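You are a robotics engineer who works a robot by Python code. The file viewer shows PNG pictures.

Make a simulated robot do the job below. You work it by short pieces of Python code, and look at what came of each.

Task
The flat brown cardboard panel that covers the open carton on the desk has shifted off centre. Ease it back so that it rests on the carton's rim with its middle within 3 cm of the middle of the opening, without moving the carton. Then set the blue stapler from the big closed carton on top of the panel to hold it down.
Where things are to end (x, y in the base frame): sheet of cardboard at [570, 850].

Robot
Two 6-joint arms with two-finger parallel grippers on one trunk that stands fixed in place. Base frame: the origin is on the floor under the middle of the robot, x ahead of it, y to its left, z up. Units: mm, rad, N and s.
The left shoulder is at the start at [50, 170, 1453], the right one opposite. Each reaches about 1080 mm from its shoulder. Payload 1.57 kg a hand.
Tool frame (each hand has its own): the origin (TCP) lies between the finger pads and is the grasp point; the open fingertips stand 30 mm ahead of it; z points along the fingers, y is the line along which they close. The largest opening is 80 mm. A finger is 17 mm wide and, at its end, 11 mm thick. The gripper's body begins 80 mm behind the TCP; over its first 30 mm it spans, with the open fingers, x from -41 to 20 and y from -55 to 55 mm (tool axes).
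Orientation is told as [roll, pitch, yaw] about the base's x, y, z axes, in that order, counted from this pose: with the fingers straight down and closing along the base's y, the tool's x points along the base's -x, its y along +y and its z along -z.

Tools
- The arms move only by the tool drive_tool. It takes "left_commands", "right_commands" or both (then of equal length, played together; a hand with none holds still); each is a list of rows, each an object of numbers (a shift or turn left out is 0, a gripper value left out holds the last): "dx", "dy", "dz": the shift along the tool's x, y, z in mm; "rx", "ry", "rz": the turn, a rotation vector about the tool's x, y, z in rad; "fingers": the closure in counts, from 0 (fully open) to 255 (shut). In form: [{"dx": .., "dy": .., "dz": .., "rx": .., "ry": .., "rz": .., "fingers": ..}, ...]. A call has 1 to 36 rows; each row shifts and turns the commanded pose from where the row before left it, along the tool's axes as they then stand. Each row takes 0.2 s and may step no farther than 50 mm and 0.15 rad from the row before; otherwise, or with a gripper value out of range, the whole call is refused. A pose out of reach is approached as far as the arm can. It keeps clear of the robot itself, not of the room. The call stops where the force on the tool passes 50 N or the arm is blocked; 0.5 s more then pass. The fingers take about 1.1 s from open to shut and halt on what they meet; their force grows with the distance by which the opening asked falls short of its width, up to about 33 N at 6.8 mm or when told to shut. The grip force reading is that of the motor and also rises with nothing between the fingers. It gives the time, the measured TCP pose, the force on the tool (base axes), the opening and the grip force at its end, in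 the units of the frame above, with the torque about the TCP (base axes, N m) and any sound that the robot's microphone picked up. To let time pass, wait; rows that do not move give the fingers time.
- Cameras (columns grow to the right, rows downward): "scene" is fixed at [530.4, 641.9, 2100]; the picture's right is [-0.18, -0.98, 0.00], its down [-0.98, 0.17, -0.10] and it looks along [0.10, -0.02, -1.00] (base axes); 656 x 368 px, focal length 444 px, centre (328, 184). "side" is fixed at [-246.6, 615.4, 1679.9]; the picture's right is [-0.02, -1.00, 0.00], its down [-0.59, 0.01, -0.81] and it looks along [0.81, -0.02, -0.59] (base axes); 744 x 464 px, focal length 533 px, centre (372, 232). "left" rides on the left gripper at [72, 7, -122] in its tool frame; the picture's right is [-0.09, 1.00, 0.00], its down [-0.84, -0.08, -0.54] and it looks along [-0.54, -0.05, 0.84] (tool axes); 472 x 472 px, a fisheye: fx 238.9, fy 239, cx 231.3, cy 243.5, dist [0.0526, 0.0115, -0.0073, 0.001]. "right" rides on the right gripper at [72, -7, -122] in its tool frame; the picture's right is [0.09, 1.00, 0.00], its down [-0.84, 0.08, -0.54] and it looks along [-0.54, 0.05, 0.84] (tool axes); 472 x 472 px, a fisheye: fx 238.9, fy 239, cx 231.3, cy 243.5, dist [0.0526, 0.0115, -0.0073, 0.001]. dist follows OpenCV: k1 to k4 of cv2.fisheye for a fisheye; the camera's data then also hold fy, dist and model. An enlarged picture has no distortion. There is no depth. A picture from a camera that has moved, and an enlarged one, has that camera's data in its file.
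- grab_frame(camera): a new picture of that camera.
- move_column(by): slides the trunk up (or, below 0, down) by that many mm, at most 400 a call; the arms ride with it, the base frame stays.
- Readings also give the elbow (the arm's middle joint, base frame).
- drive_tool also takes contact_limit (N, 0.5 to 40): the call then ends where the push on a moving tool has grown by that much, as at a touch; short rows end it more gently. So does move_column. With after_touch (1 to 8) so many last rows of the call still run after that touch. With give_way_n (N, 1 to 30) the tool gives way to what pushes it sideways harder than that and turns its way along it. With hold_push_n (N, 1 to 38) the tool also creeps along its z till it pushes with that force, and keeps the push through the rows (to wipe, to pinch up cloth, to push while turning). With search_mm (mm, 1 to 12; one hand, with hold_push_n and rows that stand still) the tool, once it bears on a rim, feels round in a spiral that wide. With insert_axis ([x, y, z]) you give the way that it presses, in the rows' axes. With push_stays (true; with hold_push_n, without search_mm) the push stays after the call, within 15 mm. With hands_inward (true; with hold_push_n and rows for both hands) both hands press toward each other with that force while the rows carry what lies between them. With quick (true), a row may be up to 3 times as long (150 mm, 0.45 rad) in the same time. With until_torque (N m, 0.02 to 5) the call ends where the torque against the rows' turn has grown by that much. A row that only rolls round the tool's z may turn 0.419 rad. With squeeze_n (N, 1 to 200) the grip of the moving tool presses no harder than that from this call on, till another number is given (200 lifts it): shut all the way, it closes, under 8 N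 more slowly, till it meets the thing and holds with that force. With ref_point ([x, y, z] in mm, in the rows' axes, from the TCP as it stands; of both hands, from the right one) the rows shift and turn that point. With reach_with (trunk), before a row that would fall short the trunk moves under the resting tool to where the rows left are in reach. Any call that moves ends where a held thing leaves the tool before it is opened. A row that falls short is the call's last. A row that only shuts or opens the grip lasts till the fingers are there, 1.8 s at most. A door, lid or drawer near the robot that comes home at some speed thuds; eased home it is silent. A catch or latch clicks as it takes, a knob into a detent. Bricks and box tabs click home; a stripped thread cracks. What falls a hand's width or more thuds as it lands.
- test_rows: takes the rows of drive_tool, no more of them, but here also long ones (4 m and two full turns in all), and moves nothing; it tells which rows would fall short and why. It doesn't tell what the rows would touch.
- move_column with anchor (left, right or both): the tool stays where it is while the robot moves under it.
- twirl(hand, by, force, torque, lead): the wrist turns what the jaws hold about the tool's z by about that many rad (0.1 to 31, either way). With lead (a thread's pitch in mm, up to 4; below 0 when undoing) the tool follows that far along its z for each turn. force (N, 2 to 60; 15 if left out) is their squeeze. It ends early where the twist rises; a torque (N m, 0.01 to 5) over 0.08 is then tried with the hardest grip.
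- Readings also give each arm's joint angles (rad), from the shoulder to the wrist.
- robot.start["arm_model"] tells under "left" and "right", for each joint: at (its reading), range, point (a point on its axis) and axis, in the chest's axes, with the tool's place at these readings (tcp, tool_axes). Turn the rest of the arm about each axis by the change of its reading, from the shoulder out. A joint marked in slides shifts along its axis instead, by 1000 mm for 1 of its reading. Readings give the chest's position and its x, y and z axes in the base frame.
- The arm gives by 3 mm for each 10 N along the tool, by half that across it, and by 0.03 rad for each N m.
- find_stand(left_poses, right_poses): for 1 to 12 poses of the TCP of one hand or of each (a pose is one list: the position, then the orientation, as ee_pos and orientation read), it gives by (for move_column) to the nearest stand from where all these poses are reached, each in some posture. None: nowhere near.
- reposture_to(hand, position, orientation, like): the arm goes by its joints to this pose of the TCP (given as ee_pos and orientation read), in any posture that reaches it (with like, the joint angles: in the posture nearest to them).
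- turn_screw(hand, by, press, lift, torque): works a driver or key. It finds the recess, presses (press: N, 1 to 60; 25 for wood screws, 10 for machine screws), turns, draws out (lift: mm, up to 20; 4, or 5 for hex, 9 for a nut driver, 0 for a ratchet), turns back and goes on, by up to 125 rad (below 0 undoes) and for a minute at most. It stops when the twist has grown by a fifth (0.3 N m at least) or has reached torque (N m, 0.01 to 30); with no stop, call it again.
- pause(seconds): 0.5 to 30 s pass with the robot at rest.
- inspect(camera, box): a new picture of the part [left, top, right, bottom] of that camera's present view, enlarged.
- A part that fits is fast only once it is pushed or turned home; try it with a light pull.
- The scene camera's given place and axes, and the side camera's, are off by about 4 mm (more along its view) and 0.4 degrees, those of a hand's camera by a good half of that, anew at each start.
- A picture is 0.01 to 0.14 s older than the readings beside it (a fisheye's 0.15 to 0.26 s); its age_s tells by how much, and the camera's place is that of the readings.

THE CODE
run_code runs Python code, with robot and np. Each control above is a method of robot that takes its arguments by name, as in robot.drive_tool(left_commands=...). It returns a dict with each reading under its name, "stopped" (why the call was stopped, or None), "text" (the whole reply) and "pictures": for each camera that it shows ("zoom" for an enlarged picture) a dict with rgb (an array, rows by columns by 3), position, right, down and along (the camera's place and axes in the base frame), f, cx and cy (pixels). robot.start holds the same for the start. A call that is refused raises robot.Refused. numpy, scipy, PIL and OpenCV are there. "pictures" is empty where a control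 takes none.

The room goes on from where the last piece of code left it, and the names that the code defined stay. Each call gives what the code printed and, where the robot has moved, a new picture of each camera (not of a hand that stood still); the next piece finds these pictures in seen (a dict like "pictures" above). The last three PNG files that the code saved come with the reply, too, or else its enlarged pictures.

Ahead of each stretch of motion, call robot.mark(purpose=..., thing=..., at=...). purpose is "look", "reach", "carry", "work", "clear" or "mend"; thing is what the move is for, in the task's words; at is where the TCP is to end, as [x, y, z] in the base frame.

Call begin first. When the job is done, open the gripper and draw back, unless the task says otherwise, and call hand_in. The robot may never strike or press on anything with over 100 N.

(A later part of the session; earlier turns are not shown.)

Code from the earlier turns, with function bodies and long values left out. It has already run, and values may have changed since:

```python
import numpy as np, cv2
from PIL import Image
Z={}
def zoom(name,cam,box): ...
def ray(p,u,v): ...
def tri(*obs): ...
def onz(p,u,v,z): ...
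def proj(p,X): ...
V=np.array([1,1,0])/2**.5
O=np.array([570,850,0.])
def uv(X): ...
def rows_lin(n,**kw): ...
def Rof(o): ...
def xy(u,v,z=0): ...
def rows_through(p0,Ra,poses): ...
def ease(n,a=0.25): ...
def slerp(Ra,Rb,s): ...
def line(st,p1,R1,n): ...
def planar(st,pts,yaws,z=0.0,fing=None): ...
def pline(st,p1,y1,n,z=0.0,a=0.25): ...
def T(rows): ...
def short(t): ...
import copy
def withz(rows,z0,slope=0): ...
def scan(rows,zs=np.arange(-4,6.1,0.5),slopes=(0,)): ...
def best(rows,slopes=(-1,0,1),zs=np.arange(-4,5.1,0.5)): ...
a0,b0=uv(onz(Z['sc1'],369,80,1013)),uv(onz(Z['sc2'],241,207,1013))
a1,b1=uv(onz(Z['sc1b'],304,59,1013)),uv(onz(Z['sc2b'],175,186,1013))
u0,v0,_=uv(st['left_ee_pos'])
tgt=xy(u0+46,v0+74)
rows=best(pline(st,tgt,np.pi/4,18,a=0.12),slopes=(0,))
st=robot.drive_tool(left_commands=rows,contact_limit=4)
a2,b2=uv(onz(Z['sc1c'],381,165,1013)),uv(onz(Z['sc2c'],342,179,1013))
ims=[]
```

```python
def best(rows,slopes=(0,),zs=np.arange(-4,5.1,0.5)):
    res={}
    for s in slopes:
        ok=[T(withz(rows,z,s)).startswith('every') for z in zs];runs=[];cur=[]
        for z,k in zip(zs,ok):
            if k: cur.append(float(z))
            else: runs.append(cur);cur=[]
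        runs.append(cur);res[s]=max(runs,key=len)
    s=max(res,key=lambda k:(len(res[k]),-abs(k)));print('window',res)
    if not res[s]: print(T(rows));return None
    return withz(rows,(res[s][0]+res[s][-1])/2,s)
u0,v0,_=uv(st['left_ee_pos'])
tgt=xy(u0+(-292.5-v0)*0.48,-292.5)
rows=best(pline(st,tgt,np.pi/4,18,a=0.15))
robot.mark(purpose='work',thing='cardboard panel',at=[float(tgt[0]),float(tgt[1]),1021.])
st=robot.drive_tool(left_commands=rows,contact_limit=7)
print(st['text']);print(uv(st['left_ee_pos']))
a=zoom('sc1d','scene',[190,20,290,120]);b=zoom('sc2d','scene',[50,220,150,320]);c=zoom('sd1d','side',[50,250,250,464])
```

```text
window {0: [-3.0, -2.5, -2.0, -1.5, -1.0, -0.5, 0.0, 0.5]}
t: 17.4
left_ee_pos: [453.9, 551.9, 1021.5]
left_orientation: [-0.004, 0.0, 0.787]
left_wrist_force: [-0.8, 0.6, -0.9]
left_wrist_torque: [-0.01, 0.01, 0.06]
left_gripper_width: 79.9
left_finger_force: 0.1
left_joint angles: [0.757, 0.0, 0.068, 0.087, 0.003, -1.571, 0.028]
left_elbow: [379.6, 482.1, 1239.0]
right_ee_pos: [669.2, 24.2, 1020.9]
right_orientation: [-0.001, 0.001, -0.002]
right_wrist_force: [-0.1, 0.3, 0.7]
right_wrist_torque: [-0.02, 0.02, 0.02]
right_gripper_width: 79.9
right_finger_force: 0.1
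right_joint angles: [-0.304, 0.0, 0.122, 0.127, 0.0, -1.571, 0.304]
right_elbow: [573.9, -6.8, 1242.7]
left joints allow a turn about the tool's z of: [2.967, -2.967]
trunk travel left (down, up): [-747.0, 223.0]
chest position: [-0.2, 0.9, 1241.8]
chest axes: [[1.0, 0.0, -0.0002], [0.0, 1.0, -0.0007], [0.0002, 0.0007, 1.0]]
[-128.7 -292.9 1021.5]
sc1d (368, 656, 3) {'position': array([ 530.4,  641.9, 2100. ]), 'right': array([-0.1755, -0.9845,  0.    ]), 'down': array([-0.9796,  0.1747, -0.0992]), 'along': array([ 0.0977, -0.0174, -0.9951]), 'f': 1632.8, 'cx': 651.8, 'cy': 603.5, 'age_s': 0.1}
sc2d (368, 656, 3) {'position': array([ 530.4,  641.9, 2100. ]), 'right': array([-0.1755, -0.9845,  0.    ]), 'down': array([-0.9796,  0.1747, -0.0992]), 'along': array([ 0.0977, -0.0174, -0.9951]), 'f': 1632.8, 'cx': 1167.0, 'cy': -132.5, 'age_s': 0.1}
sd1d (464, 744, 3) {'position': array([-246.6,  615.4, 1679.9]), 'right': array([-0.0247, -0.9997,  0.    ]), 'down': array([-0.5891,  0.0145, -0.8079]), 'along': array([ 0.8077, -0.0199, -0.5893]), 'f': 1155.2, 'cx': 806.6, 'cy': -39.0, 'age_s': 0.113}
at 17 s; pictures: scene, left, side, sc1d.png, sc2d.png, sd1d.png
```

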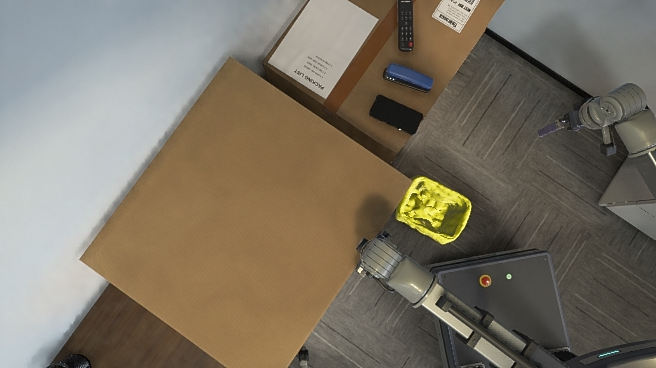

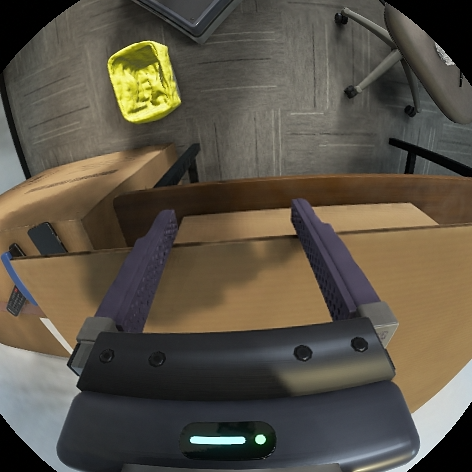

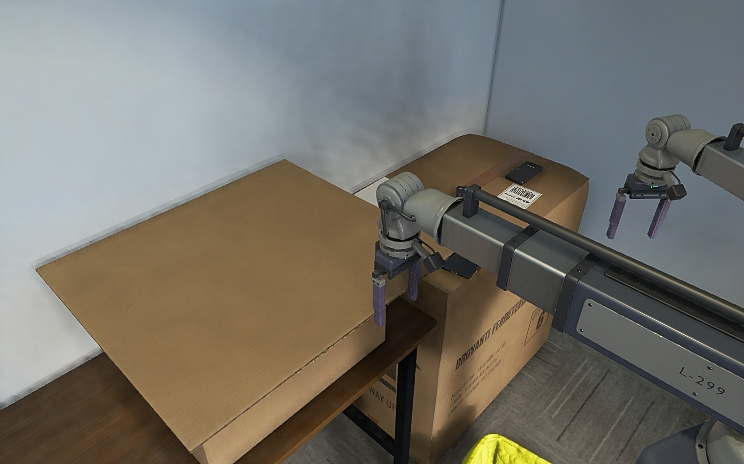

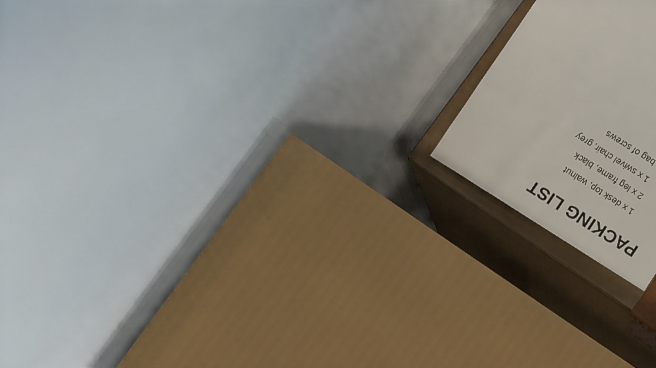

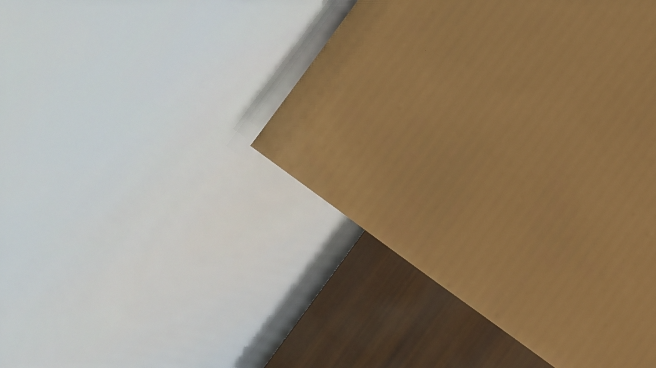

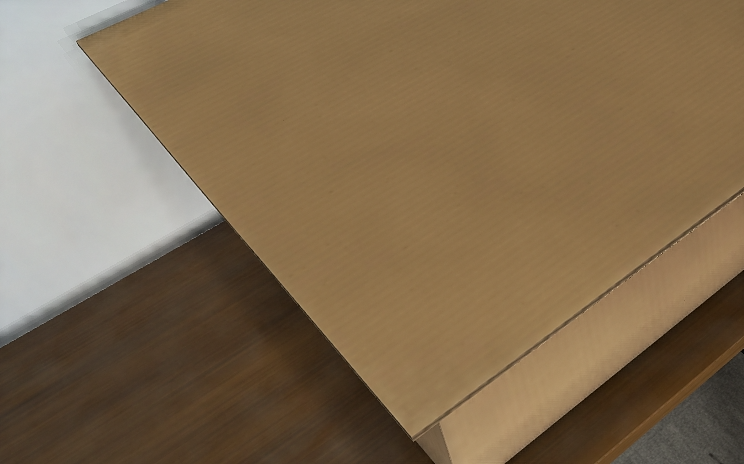

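```python
a3,b3=uv(onz(Z['sc1d'],290,133,1013)),uv(onz(Z['sc2d'],250,145,1013))
print(a3,b3,'mid',(a3[0]+b3[0])/2,(a3[1]+b3[1])/2-280)
print('B,D side',uv(onz(Z['sd1d'],77,41,1013)),uv(onz(Z['sd1d'],414,438,1013)),'B side start',uv(onz(Z['sd1'],171,84,1013)))
L8=seen['left']
for px in [(413,203),(230,211),(180,216)]: print(px,[uv(onz(L8,*px,z)) for z in (740,800,850)])
zoom('sd10','side',[320,280,450,400]);zoom('l8','left',[330,170,472,260]);zoom('sd11','side',[160,400,290,464])
```

```text
[-332.6  277.6 1013. ] [ 287.5  276.8 1013. ] mid -22.55000000000001 -2.7999999999999545
B,D side [ 287.2  276.2 1013. ] [ 285.4 -284.1 1013. ] B side start [ 253.1  157.7 1013. ]
(413, 203) [array([ 249.2, -173.8,  740. ]), array([ 194. , -202.4,  800. ]), array([ 147.9, -226.1,  850. ])]
(230, 211) [array([-142.3, -177.9,  740. ]), array([-139.2, -205.8,  800. ]), array([-136.6, -229.1,  850. ])]
(180, 216) [array([-237.9, -176.9,  740. ]), array([-220.5, -205. ,  800. ]), array([-206.1, -228.4,  850. ])]
sd10 (464, 744, 3) {'position': array([-246.6,  615.4, 1679.9]), 'right': array([-0.0247, -0.9997,  0.    ]), 'down': array([-0.5891,  0.0145, -0.8079]), 'along': array([ 0.8077, -0.0199, -0.5893]), 'f': 2060.1, 'cx': 321.7, 'cy': -185.6, 'age_s': 0.113}
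l8 (472, 472, 3) {'position': array([ 397.6,  505.7, 1142.8]), 'right': array([-0.6393,  0.769 , -0.0027]), 'down': array([0.645 , 0.538 , 0.5427]), 'along': array([ 0.4188,  0.3452, -0.8399]), 'f': 452.6, 'cx': -196.9, 'cy': 315.8, 'age_s': 0.246}
sd11 (464, 744, 3) {'position': array([-246.6,  615.4, 1679.9]), 'right': array([-0.0247, -0.9997,  0.    ]), 'down': array([-0.5891,  0.0145, -0.8079]), 'along': array([ 0.8077, -0.0199, -0.5893]), 'f': 3049.1, 'cx': 1213.3, 'cy': -863.8, 'age_s': 0.113}
at 17 s; pictures: sd10.png, l8.png, sd11.png
```

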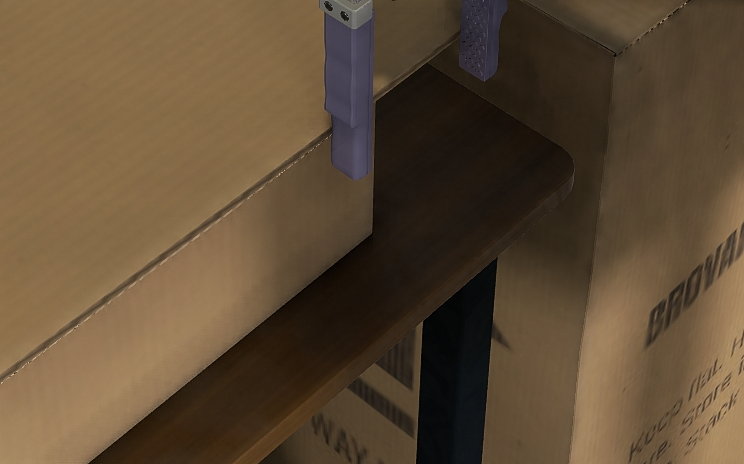

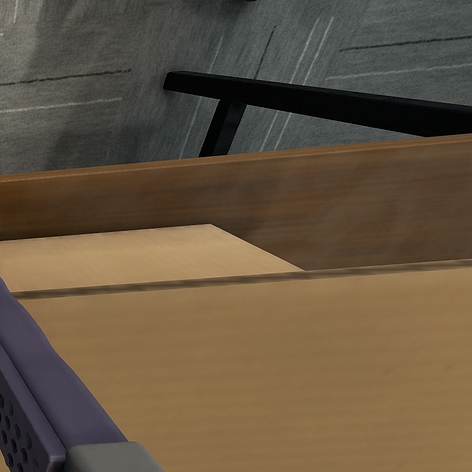

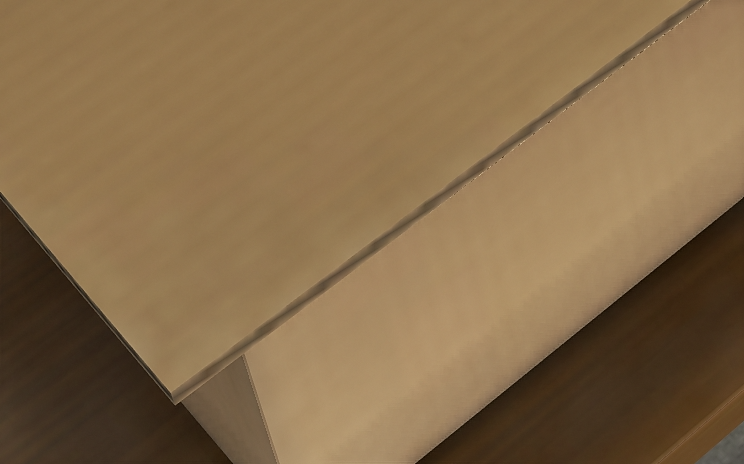

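```python
print('near right bottom',uv(onz(Z['sd10'],372,234,740)),'near bottom',uv(onz(Z['sd10'],90,463,740)),uv(onz(Z['sd11'],416,463,740)))
print('near left bottom (hand cam)',uv(onz(Z['l8'],211,224,740)))
print('left bottom edge start',uv(onz(Z['sd1'],273,271,740)),uv(onz(Z['sd1'],434,463,740)),uv(onz(Z['sd1d'],434,463,740)))
# near-left vertical edge
for px in [(244,355),(279,463)]:
    o,d=ray(Z['sd11'],*px);t=(-170-(o-O)@V)/(d@V);print('edge',uv(o+t*d))
zoom('sc4b','scene',[370,50,445,105])
```

```text
near right bottom [-230.7 -174.   740. ] near bottom [  -4.3 -174.4  740. ] [ 192.6 -174.2  740. ]
near left bottom (hand cam) [ 242.5 -173.7  740. ]
left bottom edge start [234.1 169.2 740. ] [ 234.3 -129.5  740. ] [ 234.3 -129.5  740. ]
edge [ 232.2 -170.   843. ]
edge [ 232.3 -170.   784.2]
sc4b (368, 656, 3) {'position': array([ 530.4,  641.9, 2100. ]), 'right': array([-0.1755, -0.9845,  0.    ]), 'down': array([-0.9796,  0.1747, -0.0992]), 'along': array([ 0.0977, -0.0174, -0.9951]), 'f': 2968.7, 'cx': -203.9, 'cy': 896.6, 'age_s': 0.1}
at 17 s; pictures: sc4b.png
```

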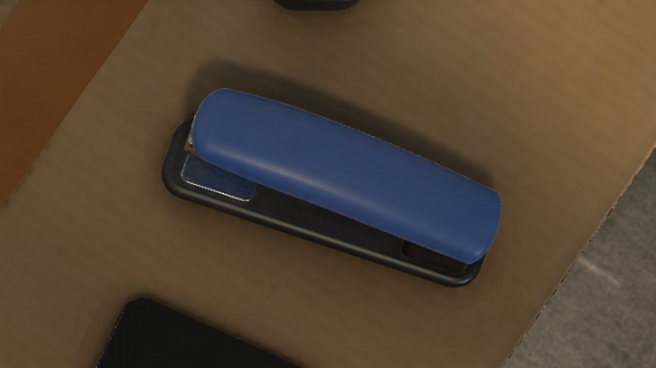

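```python
from scipy.interpolate import splprep,splev
def spline(pts,n,a=0.25):
    pts=np.array(pts,float);tck,_=splprep(pts.T,s=0,k=min(3,len(pts)-1));t=np.linspace(0,1,600);c=np.array(splev(t,tck)).T
    L=np.r_[0,np.cumsum(np.linalg.norm(np.diff(c,axis=0),axis=1))];s=ease(n,a)*L[-1]
    return np.array([np.interp(s,L,c[:,k]) for k in range(c.shape[1])]).T,c
u0,v0,_=uv(st['left_ee_pos'])
pts,c=spline([(u0,v0),(u0-25,v0-17),(-230,-331),(-330,-337),(-400,-320),(-428,-250),(-424,-130),(-402,-49)],20,0.2)
def clear(c):
    out=[]
    for u,v in c:
        d=[]
        for fu in (u+51,u+40,u-40,u-51):
            for fv in (v+8.5,v-8.5):
                d.append(np.hypot(max(-333-fu,0),max(-284-fv,0)))
        out.append(min(d))
    return np.round(out)
print(clear(pts))
rows=best(planar(st,[xy(*p) for p in pts],[np.pi/4]*len(pts)),slopes=(-2,-1,0,1,2))
print(max(np.hypot(r['dx'],r['dy']) for r in rows))
```

```text
[ 5. 15. 26. 34. 40. 43. 45. 44. 41. 32. 34. 42. 46. 47. 45. 40. 33. 26.
 20. 18.]
window {-2: [], -1: [], 0: [1.0], 1: [-0.5, 0.0, 0.5], 2: [-0.5, 0.0, 0.5]}
32.9972598320887
at 17 s; pictures: scene, side
```

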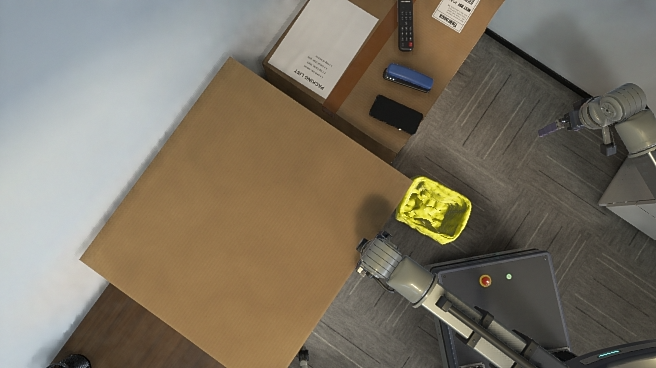

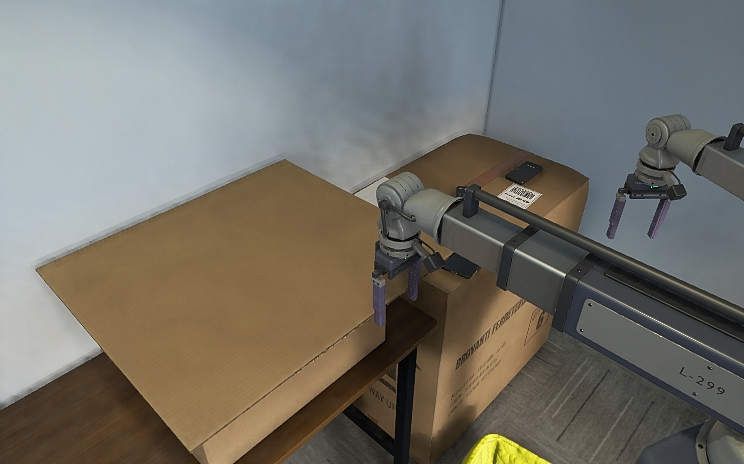

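```python
import time
base=planar(st,[xy(*p) for p in pts],[np.pi/4]*len(pts))
def window(rows,zs=np.arange(-3,3.1,0.5)):
    ok=[T(withz(rows,z,0)).startswith('every') for z in zs];runs=[];cur=[]
    for z,k in zip(zs,ok):
        if k: cur.append(float(z))
        else: runs.append(cur);cur=[]
    runs.append(cur);return max(runs,key=len)
def tilt(rows,rx,ry):
    r=copy.deepcopy(rows);r[0]['rx']=r[0].get('rx',0)+float(rx);r[0]['ry']=r[0].get('ry',0)+float(ry);return r
t0=time.time()
for rx in (-0.004,0,0.004):
    for ry in (-0.004,0,0.004):
        print(rx,ry,window(tilt(base,rx,ry)))
print(time.time()-t0)
```

```text
-0.004 -0.004 []
-0.004 0 [-0.5, 0.0]
-0.004 0.004 [-1.0, -0.5, 0.0, 0.5]
0 -0.004 []
0 0 [1.0]
0 0.004 [0.0, 0.5, 1.0]
0.004 -0.004 []
0.004 0 []
0.004 0.004 [1.5]
26.3811993598938
at 17 s; pictures: scene, side
```

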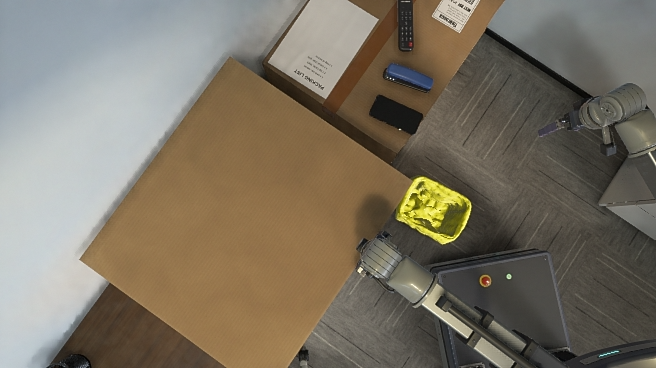

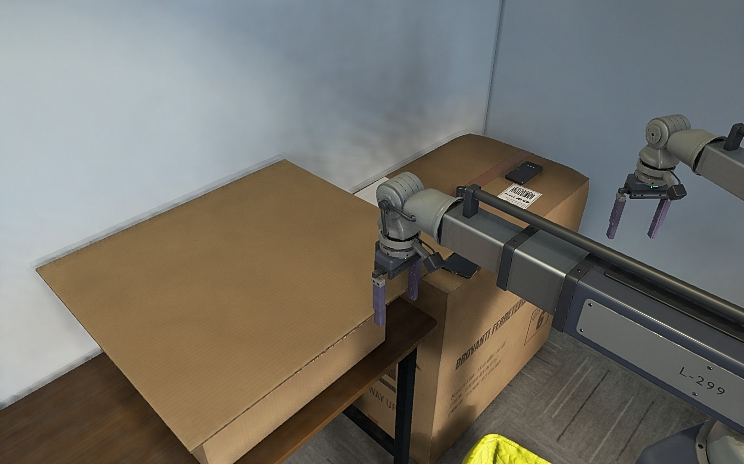

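```python
cands={}
for rx,ry in [(-0.003,0.002),(-0.004,0.002),(-0.002,0.003),(-0.003,0.004),(-0.005,0.003),(-0.003,0.006),(-0.005,0.006)]:
    cands[(rx,ry)]=window(tilt(base,rx,ry),np.arange(-2.5,2.6,0.5));print(rx,ry,cands[(rx,ry)])
k=max(cands,key=lambda k:len(cands[k]));w=cands[k]
rows=withz(tilt(base,*k),(w[0]+w[-1])/2)
e=xy(*pts[-1],1021)
robot.mark(purpose='reach',thing='cardboard panel',at=[float(x) for x in e])
st=robot.drive_tool(left_commands=rows)
print(st['text']);print(uv(st['left_ee_pos']))
```

```text
-0.003 0.002 [-0.5, 0.0, 0.5]
-0.004 0.002 [-0.5, 0.0, 0.5]
-0.002 0.003 [0.0, 0.5]
-0.003 0.004 [-0.5, 0.0, 0.5]
-0.005 0.003 [-1.0, -0.5, 0.0]
-0.003 0.006 [-1.0, -0.5, 0.0, 0.5]
-0.005 0.006 [-1.5, -1.0, -0.5, 0.0]
t: 19.4
left_ee_pos: [541.7, 406.2, 1021.6]
left_orientation: [0.003, 0.006, 0.789]
left_wrist_force: [1.1, 0.2, 0.0]
left_wrist_torque: [0.01, 0.01, -0.01]
left_gripper_width: 79.9
left_finger_force: 0.0
left_joint angles: [0.443, 0.0, 0.065, 0.082, -0.002, -1.578, 0.342]
left_elbow: [454.9, 360.8, 1242.8]
left hand out of reach, approached as far as the arm can: row 7 (row 7: the arm can't take that pose from this posture; short by 12.0 mm and 0.0 rad)
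right_ee_pos: [669.4, 24.1, 1020.8]
right_orientation: [-0.001, 0.001, -0.002]
right_wrist_force: [-0.6, 0.5, 0.4]
right_wrist_torque: [-0.02, 0.01, -0.01]
right_gripper_width: 79.9
right_finger_force: 0.1
right_joint angles: [-0.304, 0.0, 0.122, 0.127, 0.0, -1.571, 0.304]
right_elbow: [573.9, -6.8, 1242.7]
left joints allow a turn about the tool's z of: [3.316, -2.618]
trunk travel left (down, up): [-747.0, 223.0]
chest position: [0.0, 0.8, 1241.8]
chest axes: [[1.0, 0.0, -0.0004], [0.0, 1.0, -0.0007], [0.0004, 0.0007, 1.0]]
[-293.8 -333.8 1021.6]
at 19 s; pictures: scene, left, side
```

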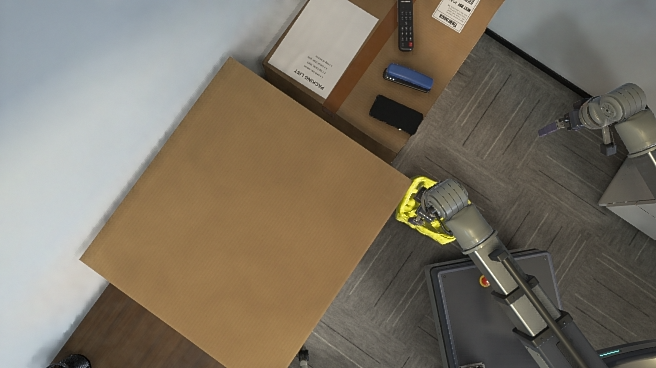

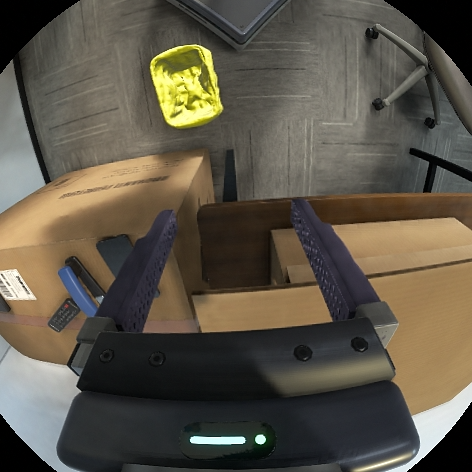

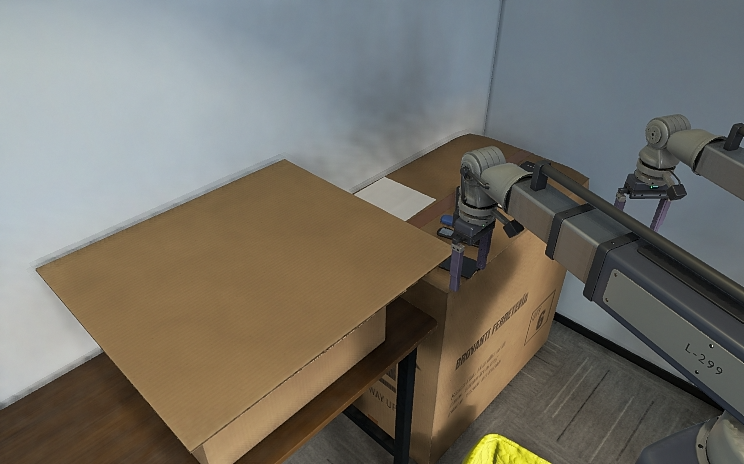

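```python
zs=np.arange(-5,5.1,0.25)
def okstr(rows): return ''.join('#' if T(withz(rows,z,0)).startswith('every') else '.' for z in zs)
print(' '*12,''.join('|' if abs(z-round(z))<.01 else ' ' for z in zs))
for nm,r in [('dx-30',[dict(dx=-10.)]*3),('dy-30',[dict(dy=-10.)]*3),('dx-240',[dict(dx=-30.)]*8),('dy-150',[dict(dy=-30.)]*5),('dy+150',[dict(dy=30.)]*5),('dx+90',[dict(dx=30.)]*3)]:
    print(nm.ljust(12),okstr([dict(q) for q in r]))
zoom('l9','left',[180,200,330,330])
```

```text
|   |   |   |   |   |   |   |   |   |   |
dx-30        ..................#################......
dy-30        ..................#################......
dx-240       ..................#############..........
dy-150       ...................##############........
dy+150       .....................################....
dx+90        .....................################....
l9 (472, 472, 3) {'position': array([ 485.7,  359.3, 1143. ]), 'right': array([-0.6403,  0.7681,  0.0027]), 'down': array([0.6494, 0.5394, 0.5362]), 'along': array([ 0.4104,  0.3451, -0.8441]), 'f': 696.8, 'cx': 157.1, 'cy': 165.4, 'age_s': 0.254}
at 19 s; pictures: scene, side, l9.png
```

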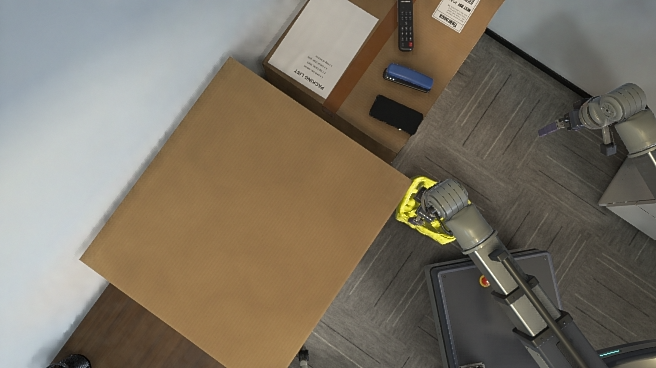

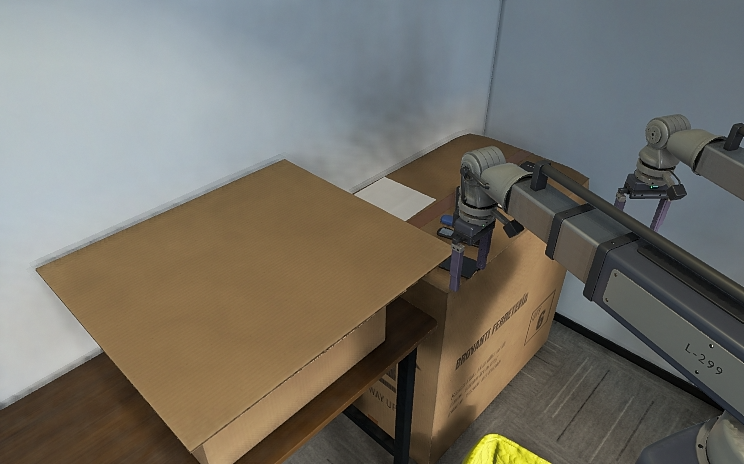

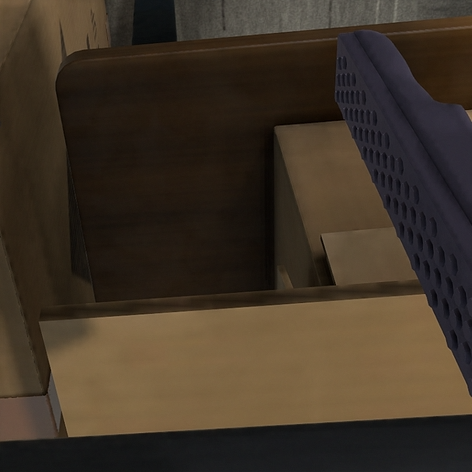

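```python
print('corner C',uv(onz(Z['l9'],40,321,1013)),'carton corner',uv(onz(Z['l9'],274,126,740)))
u0,v0,_=uv(st['left_ee_pos'])
pts,c=spline([(u0,v0),(-345,-334),(-400,-315),(-426,-250),(-422,-130),(-402,-49)],16,0.2)
print(clear(pts))
base=tilt(planar(st,[xy(*p) for p in pts],[np.pi/4]*len(pts)),0.0035,-0.005)
for z in np.arange(-1,4.1,0.5): print(z,short(T(withz(base,z)))[:130])
```

```text
corner C [-328.8 -279.9 1013. ] carton corner [-229.6 -175.2  740. ]
[42. 42. 41. 36. 28. 31. 39. 43. 45. 45. 42. 37. 32. 25. 20. 18.]
-1.0  row 2, 14 (row 2: the arm can't take that pose from this posture; short by 19.0 mm and 0.0 rad; no clear posture reaches the last
-0.5  row 8 (row 8: the arm can't take that pose from this posture; short by 20.0 mm and 0.0 rad; no clear posture reaches the last pos
0.0  row 12 (row 12: the arm can't take that pose from this posture; short by 10.0 mm and 0.0 rad; no clear posture reaches the last p
0.5  row 13 (row 13: the arm can't take that pose from this posture; short by 19.0 mm and 0.0 rad; no clear posture reaches the last p
1.0  row 14 (row 14: the arm can't take that pose from this posture; short by 28.0 mm and 0.0 rad; no clear posture reaches the last p
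1.5  row 14 (row 14: the arm can't take that pose from this posture; short by 19.0 mm and 0.0 rad; another posture of the arm reaches 
2.0 OK
2.5 OK
3.0 OK
3.5 OK
4.0  row 1 (row 1: the arm can't take that pose from this posture; short by 4.0 mm and 0.0 rad; another posture of the arm reaches the
at 19 s; pictures: scene, side
```

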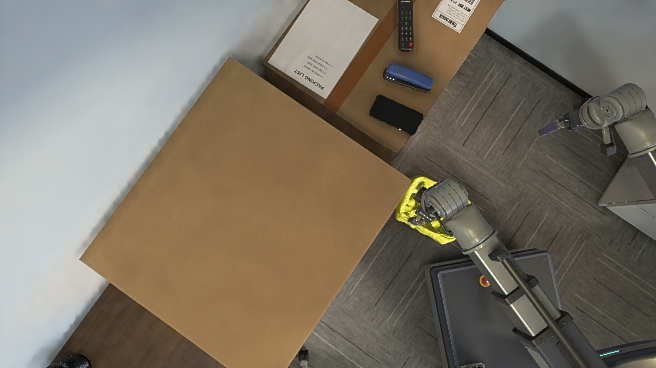

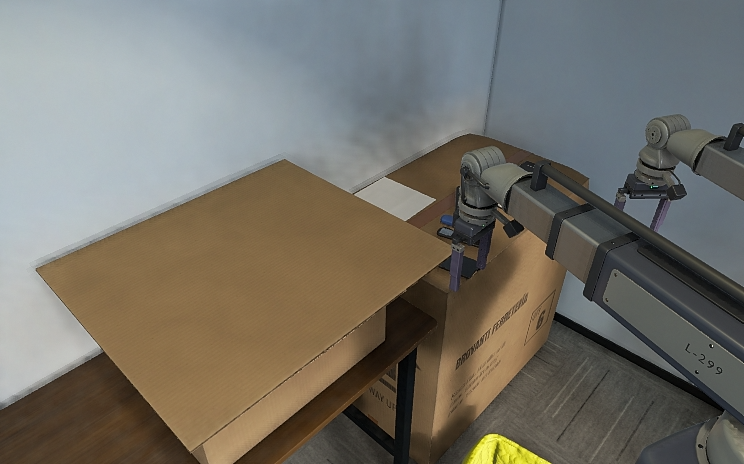

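```python
def okk(rows): return T(rows).startswith('every')
def fit(rows,verbose=True,bias=0.2):
    out=[];rep=[]
    for k,q in enumerate(rows):
        def t(z):
            r=dict(q);r['dz']=r.get('dz',0)+float(z)
            extra=[dict(dx=1.0),dict(dx=1.0)]
            return okk(out+[r]+extra)
        z0=None
        for z in (0,1,-1,2,-2,3,-3):
            if t(z): z0=z;break
        if z0 is None: print('no fit at row',k+1,T(out+[q]));return None
        bs=[]
        for sg in (-1,1):
            a,b=z0,z0+sg*4.4
            for _ in range(4):
                m=(a+b)/2
                if t(m): a=m
                else: b=m
            bs.append((a+b)/2)
        r=dict(q);r['dz']=r.get('dz',0)+float(np.mean(bs)+bias);out.append(r);rep.append((round(bs[0],1),round(bs[1],1)))
    if verbose: print(rep);print([round(r['dz'],1) for r in out])
    return out
t0=time.time();rows=fit(base);print(time.time()-t0)
print(okstr(rows))
```

```text
[(-1.0, 3.7), (-1.8, 2.9), (-2.9, 1.5), (-2.3, 2.3), (-3.4, 1.5), (-2.3, 2.6), (-2.3, 2.6), (-2.1, 2.9), (-2.9, 1.5), (-2.3, 2.6), (-2.6, 2.3), (-2.3, 2.6), (-1.8, 3.2), (-1.5, 3.2), (-2.9, 2.1), (-2.3, 2.6)]
[1.6, 0.8, -0.5, 0.2, -0.8, 0.3, 0.3, 0.6, -0.5, 0.3, 0.1, 0.3, 0.9, 1.0, -0.2, 0.3]
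27.72986626625061
..........###################............
at 19 s; pictures: scene, side
```

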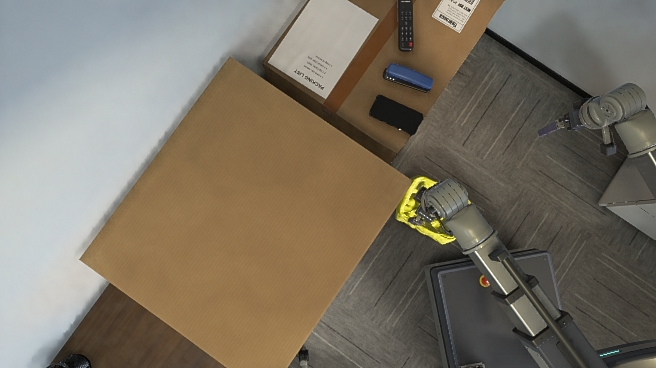

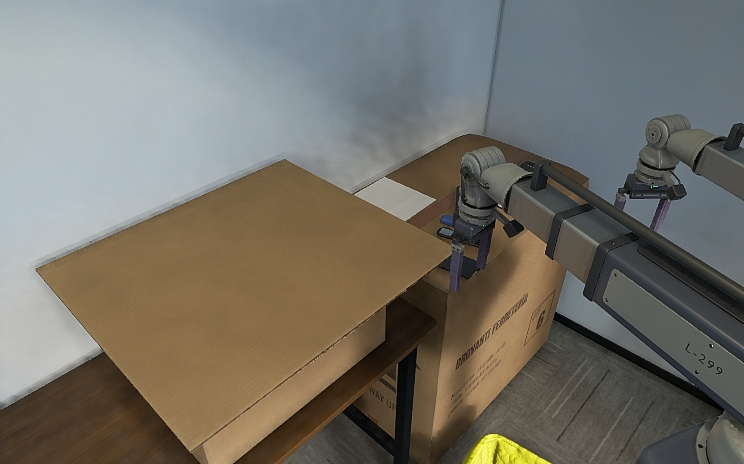

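```python
st=robot.drive_tool(left_commands=rows)
print(st['text']);print(uv(st['left_ee_pos']))
```

```text
t: 20.8
left_ee_pos: [609.2, 349.5, 1021.7]
left_orientation: [0.0, 0.0, 0.788]
left_wrist_force: [0.3, 0.0, -0.9]
left_wrist_torque: [0.02, -0.02, -0.01]
left_gripper_width: 79.9
left_finger_force: 0.0
left_joint angles: [0.309, 0.0, 0.086, 0.103, 0.0, -1.571, 0.478]
left_elbow: [515.6, 317.3, 1241.6]
left hand out of reach, approached as far as the arm can: row 5 (row 5: the arm can't take that pose from this posture; short by 18.0 mm and 0.0 rad)
right_ee_pos: [669.4, 24.0, 1020.8]
right_orientation: [-0.001, 0.001, -0.002]
right_wrist_force: [0.4, 0.0, 0.4]
right_wrist_torque: [0.0, 0.02, 0.0]
right_gripper_width: 79.9
right_finger_force: 0.0
right_joint angles: [-0.304, 0.0, 0.122, 0.127, 0.0, -1.571, 0.304]
right_elbow: [573.9, -6.8, 1242.7]
left joints allow a turn about the tool's z of: [3.491, -2.443]
trunk travel left (down, up): [-747.0, 223.0]
chest position: [0.0, 0.7, 1241.8]
chest axes: [[1.0, 0.0001, -0.0004], [-0.0001, 1.0, -0.0005], [0.0004, 0.0005, 1.0]]
[-381.6 -326.2 1021.7]
at 21 s; pictures: scene, left, side
```

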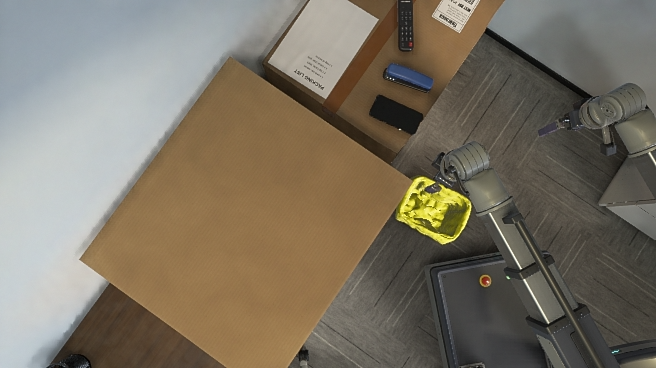

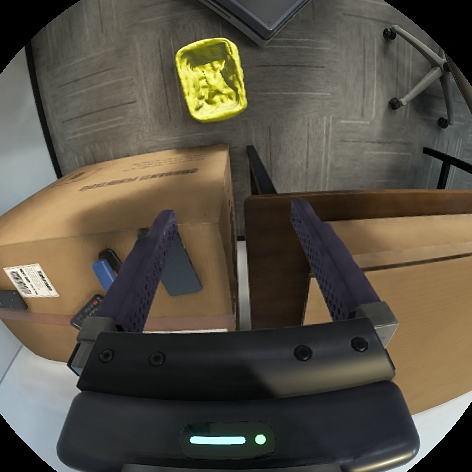

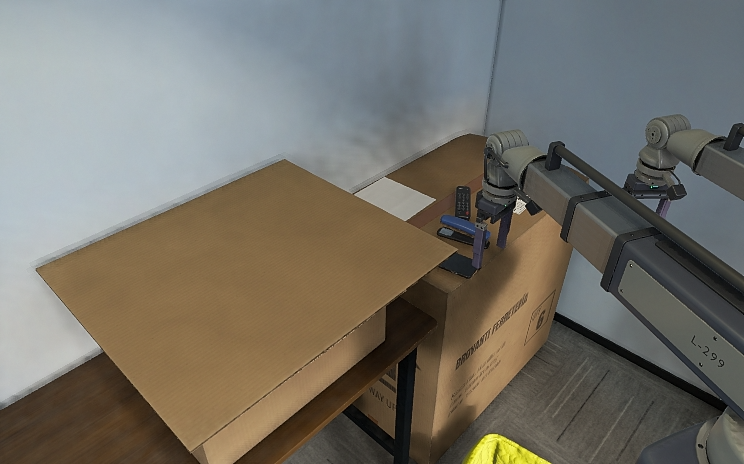

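```python
print(' '*12,''.join('|' if abs(z-round(z))<.01 else ' ' for z in zs))
for nm,r in [('stay',[dict(dx=-1.)]*3),('dx-30',[dict(dx=-10.)]*3),('dy-30',[dict(dy=-10.)]*3),('rest',rows[5:])]:
    print(nm.ljust(12),okstr([dict(q) for q in r]))
print([ (round(r['dx'],1),round(r['dy'],1),round(r['dz'],1)) for r in rows])
print(pts.round(1))
print(robot.find_stand(left_poses=[[818.9,533.2,1021,0,0,0.785]]))
import inspect
print([m for m in dir(robot) if not m.startswith('_')])
```

```text
|   |   |   |   |   |   |   |   |   |   |
stay         ........####################.###.........
dx-30        ..........#################..............
dy-30        ..........#################..............
rest         .........................................
[(0.3, -6.8, 1.6), (0.6, -18.9, 0.8), (-0.8, -26.5, -0.5), (-4.9, -27.7, 0.2), (-12.7, -24.9, -0.8), (-22.6, -16.3, 0.3), (-26.8, -8.3, 0.3), (-27.8, -4.2, 0.6), (-28.1, -1.8, -0.5), (-28.1, 0.5, 0.3), (-28.0, 2.7, 0.1), (-27.8, 4.5, 0.3), (-27.5, 5.9, 0.9), (-25.7, 6.6, 1.0), (-18.2, 5.1, -0.2), (-6.6, 1.9, 0.3)]
[[-300.6 -334.1]
 [-319.5 -334.7]
 [-346.  -333.9]
 [-373.7 -329. ]
 [-398.5 -316.3]
 [-414.9 -293.6]
 [-423.2 -266.8]
 [-427.3 -239. ]
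 [-429.1 -210.9]
 [-428.6 -182.8]
 [-425.9 -154.7]
 [-421.4 -127. ]
 [-415.5  -99.5]
 [-409.   -73.8]
 [-403.9  -55.6]
 [-402.   -49. ]]
{'stopped': None, 'text': 'by: None', 'by': None, 'pictures': {}}
['Refused', 'start']
at 21 s; pictures: scene, side
```

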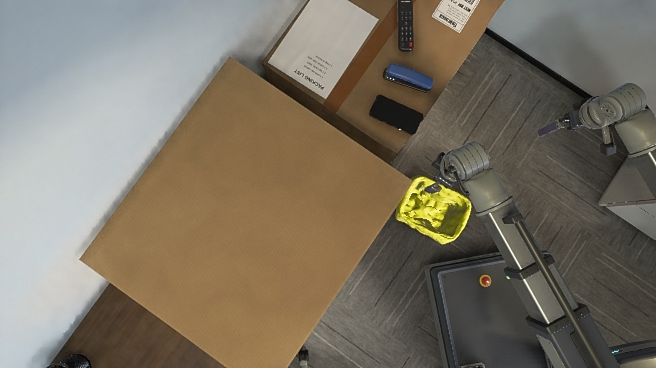

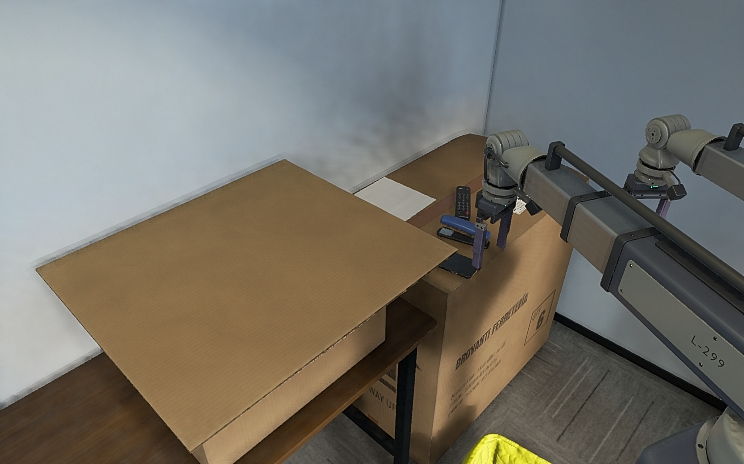

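```python
for z in (-2,-1,0,1): print(z,T(withz([dict(q) for q in rows[5:]],z))[:330])
u0,v0,_=uv(st['left_ee_pos'])
for n in (10,14,20,30):
    pts,c=spline([(u0,v0),(-412,-292),(-426,-220),(-420,-130),(-402,-49)],n,0.2)
    base=planar(st,[xy(*p) for p in pts],[np.pi/4]*len(pts))
    print(n,okstr(base))
    for z in (-1,0,1): print('   ',z,short(T(withz(base,z)))[:100])
```

```text
-2 left hand would fall short: row 9 (row 9: the arm can't take that pose from this posture; short by 27.0 mm and 0.0 rad; no clear posture reaches the last pose from here; with reach_with the robot looks for a place from which the rows are in reach)
-1 left hand would fall short: row 7 (row 7: the arm can't take that pose from this posture; short by 30.0 mm and 0.0 rad; no clear posture reaches the last pose from here; with reach_with the robot looks for a place from which the rows are in reach)
0 left hand would fall short: row 5 (row 5: the arm can't take that pose from this posture; short by 18.0 mm and 0.0 rad; no clear posture reaches the last pose from here; with reach_with the robot looks for a place from which the rows are in reach)
1 left hand would fall short: row 3, 9 (row 3: the arm can't take that pose from this posture; short by 20.0 mm and 0.0 rad; no clear posture reaches the last pose from here; with reach_with the robot looks for a place from which the rows are in reach)
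10 ...........#########.....................
    -1 OK
    0  row 5 (row 5: the arm can't take that pose from this posture; short by 11.0 mm and 0.0 rad; another
    1  row 5 (row 5: the arm can't take that pose from this posture; short by 32.0 mm and 0.0 rad; no clea
14 ..........############...................
    -1 OK
    0 OK
    1  row 5 (row 5: the arm can't take that pose from this posture; short by 23.0 mm and 0.0 rad; no clea
20 ..............#########..................
    -1 OK
    0 OK
    1  row 5, 16 (row 5: the arm can't take that pose from this posture; short by 8.0 mm and 0.0 rad; no c
30 ........##..###########.......#..........
    -1 OK
    0 OK
    1  row 5 (row 5: the arm can't take that pose from this posture; short by 10.0 mm and 0.0 rad; no clea
at 21 s; pictures: scene, side
```

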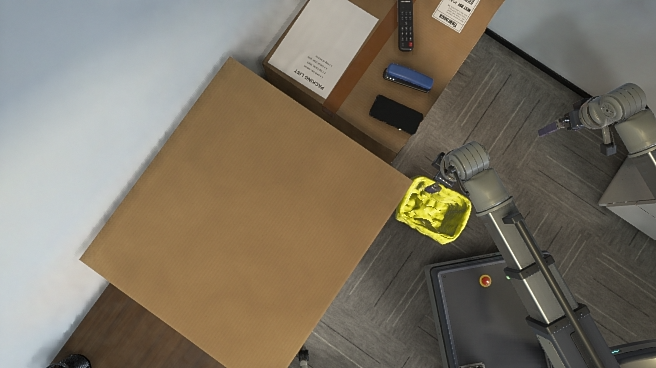

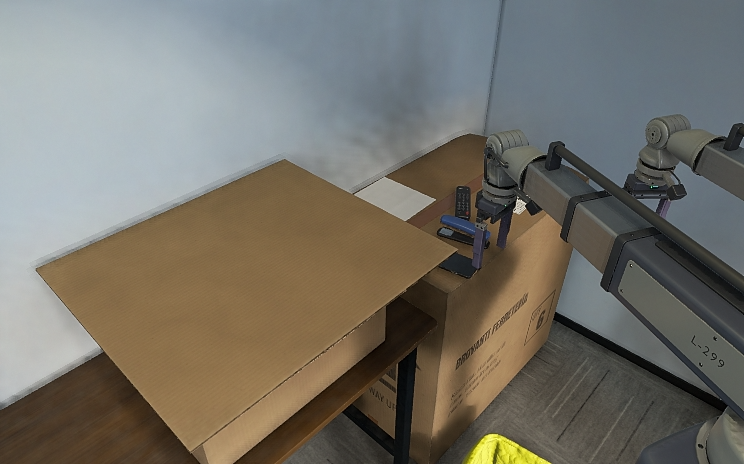

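```python
for n in (12,12,24):
    pts,c=spline([(u0,v0),(-412,-292),(-426,-220),(-420,-130),(-402,-49)],n,0.001)
    base=planar(st,[xy(*p) for p in pts],[np.pi/4]*len(pts))
    r=fit(base,verbose=False,bias=0)
    print(n,np.cumsum([q['dz'] for q in r]).round(1))
```

```text
12 [ 0.1  0.  -1.2 -1.4 -2.3 -2.2 -2.1 -1.5 -2.1 -1.6 -1.8 -1.4]
12 [ 0.1  0.  -1.2 -1.4 -2.3 -2.2 -2.1 -1.5 -2.1 -1.6 -1.8 -1.4]
24 [-0.1 -0.3 -1.2 -1.2 -1.8 -1.9 -1.8 -1.4 -1.7 -1.5 -1.4 -1.2 -0.7 -0.
 -0.1  0.5 -0.1 -0.  -0.1 -0.8 -0.1 -0.6 -0.6 -0.4]
at 21 s; pictures: scene, side
```

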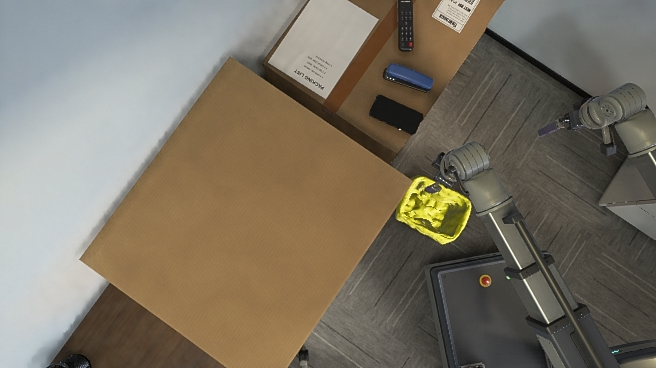

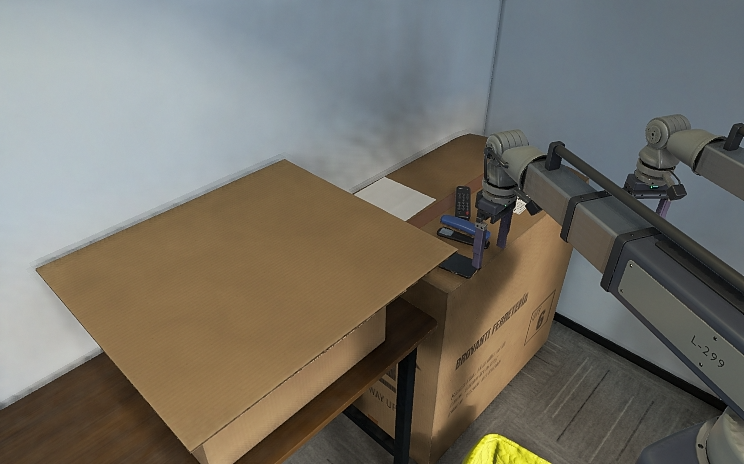

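```python
def centre():
    zz=np.arange(-5,5.1,0.25)
    ok=[okk([dict(dx=21.,dz=0.)] if False else [dict(dz=float(z),dx=4.),dict(dx=4.),dict(dx=-4.)]) for z in zz]
    runs=[];cur=[]
    for z,k in zip(zz,ok):
        if k: cur.append(float(z))
        else: runs.append(cur);cur=[]
    runs.append(cur);w=max(runs,key=len);return (w[0]+w[-1])/2,(w[0],w[-1])
zc,w=centre();print(zc,w)
pts,c=spline([(u0,v0),(-412,-292),(-426,-220),(-420,-130),(-402,-49)],8,0.2)
print(clear(pts))
rows=withz(planar(st,[xy(*p) for p in pts],[np.pi/4]*len(pts)),zc)
print([round(float(np.hypot(r['dx'],r['dy']))) for r in rows])
st=robot.drive_tool(left_commands=rows)
print(st['text']);print(uv(st['left_ee_pos']))
```

```text
-0.5 (-2.5, 1.5)
[25. 34. 41. 42. 39. 32. 23. 18.]
[20, 42, 42, 42, 42, 42, 42, 20]
t: 22.9
left_ee_pos: [820.3, 532.1, 1020.4]
left_orientation: [-0.002, 0.003, 0.778]
left_wrist_force: [-0.5, -0.3, 0.2]
left_wrist_torque: [0.0, 0.03, 0.0]
left_gripper_width: 79.9
left_finger_force: 0.0
left_joint angles: [0.438, 0.0, 0.216, 0.234, 0.002, -1.573, 0.339]
left_elbow: [728.4, 491.1, 1242.4]
right_ee_pos: [669.6, 25.4, 1020.2]
right_orientation: [-0.001, 0.001, -0.002]
right_wrist_force: [-0.2, -0.4, -0.2]
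right_wrist_torque: [0.0, -0.03, 0.02]
right_gripper_width: 79.9
right_finger_force: 0.2
right_joint angles: [-0.304, 0.0, 0.122, 0.127, 0.0, -1.571, 0.304]
right_elbow: [573.9, -6.8, 1242.7]
left joints allow a turn about the tool's z of: [3.316, -2.618]
trunk travel left (down, up): [-747.0, 223.0]
chest position: [-0.1, 1.4, 1240.6]
chest axes: [[1.0, 0.0, -0.0008], [0.0, 1.0, -0.0007], [0.0008, 0.0007, 1.0]]
[-401.8  -47.8 1020.4]
at 23 s; pictures: scene, left, side
```

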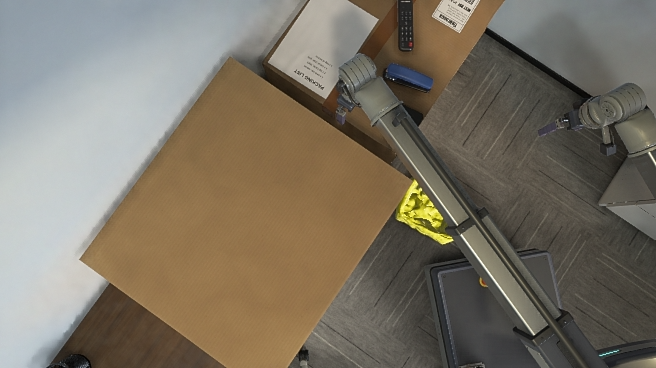

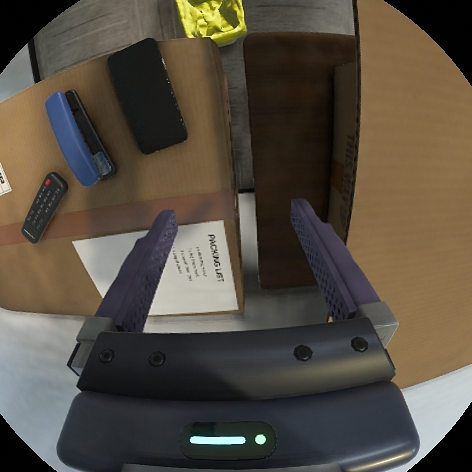

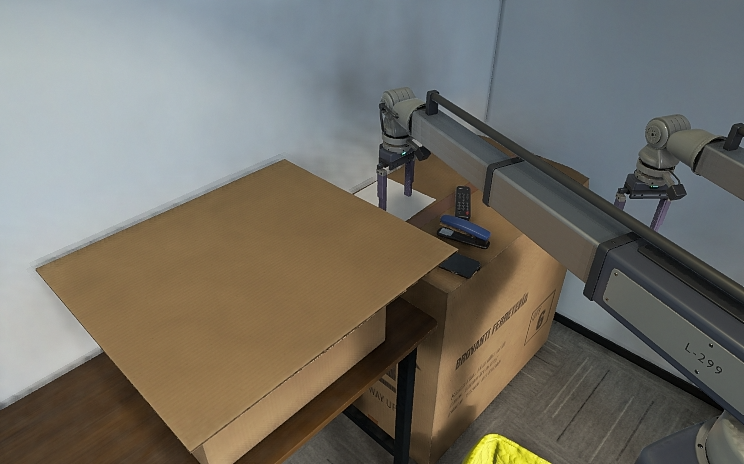

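```python
L10=seen['left']
for px in [(359,40),(358,120),(351,220)]: print('edge',uv(onz(L10,*px,1013)))
for px in [(335,67),(333,130),(330,195)]: print('carton bottom',uv(onz(L10,*px,740)))
zoom('l10','left',[30,75,145,200]);zoom('l11','left',[290,40,400,240]);zoom('sd12','side',[430,205,500,255])
```

```text
edge [-326.  -154.7 1013. ]
edge [-326.3 -110.8 1013. ]
edge [-324.1  -47.9 1013. ]
carton bottom [-225.7 -177.3  740. ]
carton bottom [-229.1  -72.3  740. ]
carton bottom [-227.5   47.5  740. ]
l10 (472, 472, 3) {'position': array([ 764.1,  485.5, 1143.4]), 'right': array([-0.6335,  0.7737, -0.0032]), 'down': array([0.6502, 0.5346, 0.5399]), 'along': array([ 0.4195,  0.3399, -0.8418]), 'f': 517.6, 'cx': 667.9, 'cy': 564.7, 'age_s': 0.237}
l11 (472, 472, 3) {'position': array([ 764.1,  485.5, 1143.4]), 'right': array([-0.6335,  0.7737, -0.0032]), 'down': array([0.6502, 0.5346, 0.5399]), 'along': array([ 0.4195,  0.3399, -0.8418]), 'f': 363.2, 'cx': -7.6, 'cy': 477.2, 'age_s': 0.237}
sd12 (464, 744, 3) {'position': array([-246.6,  615.4, 1679.9]), 'right': array([-0.0247, -0.9997,  0.    ]), 'down': array([-0.5891,  0.0145, -0.8079]), 'along': array([ 0.8077, -0.0199, -0.5893]), 'f': 4944.2, 'cx': -491.0, 'cy': 250.6, 'age_s': 0.071}
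at 23 s; pictures: l10.png, l11.png, sd12.png
```

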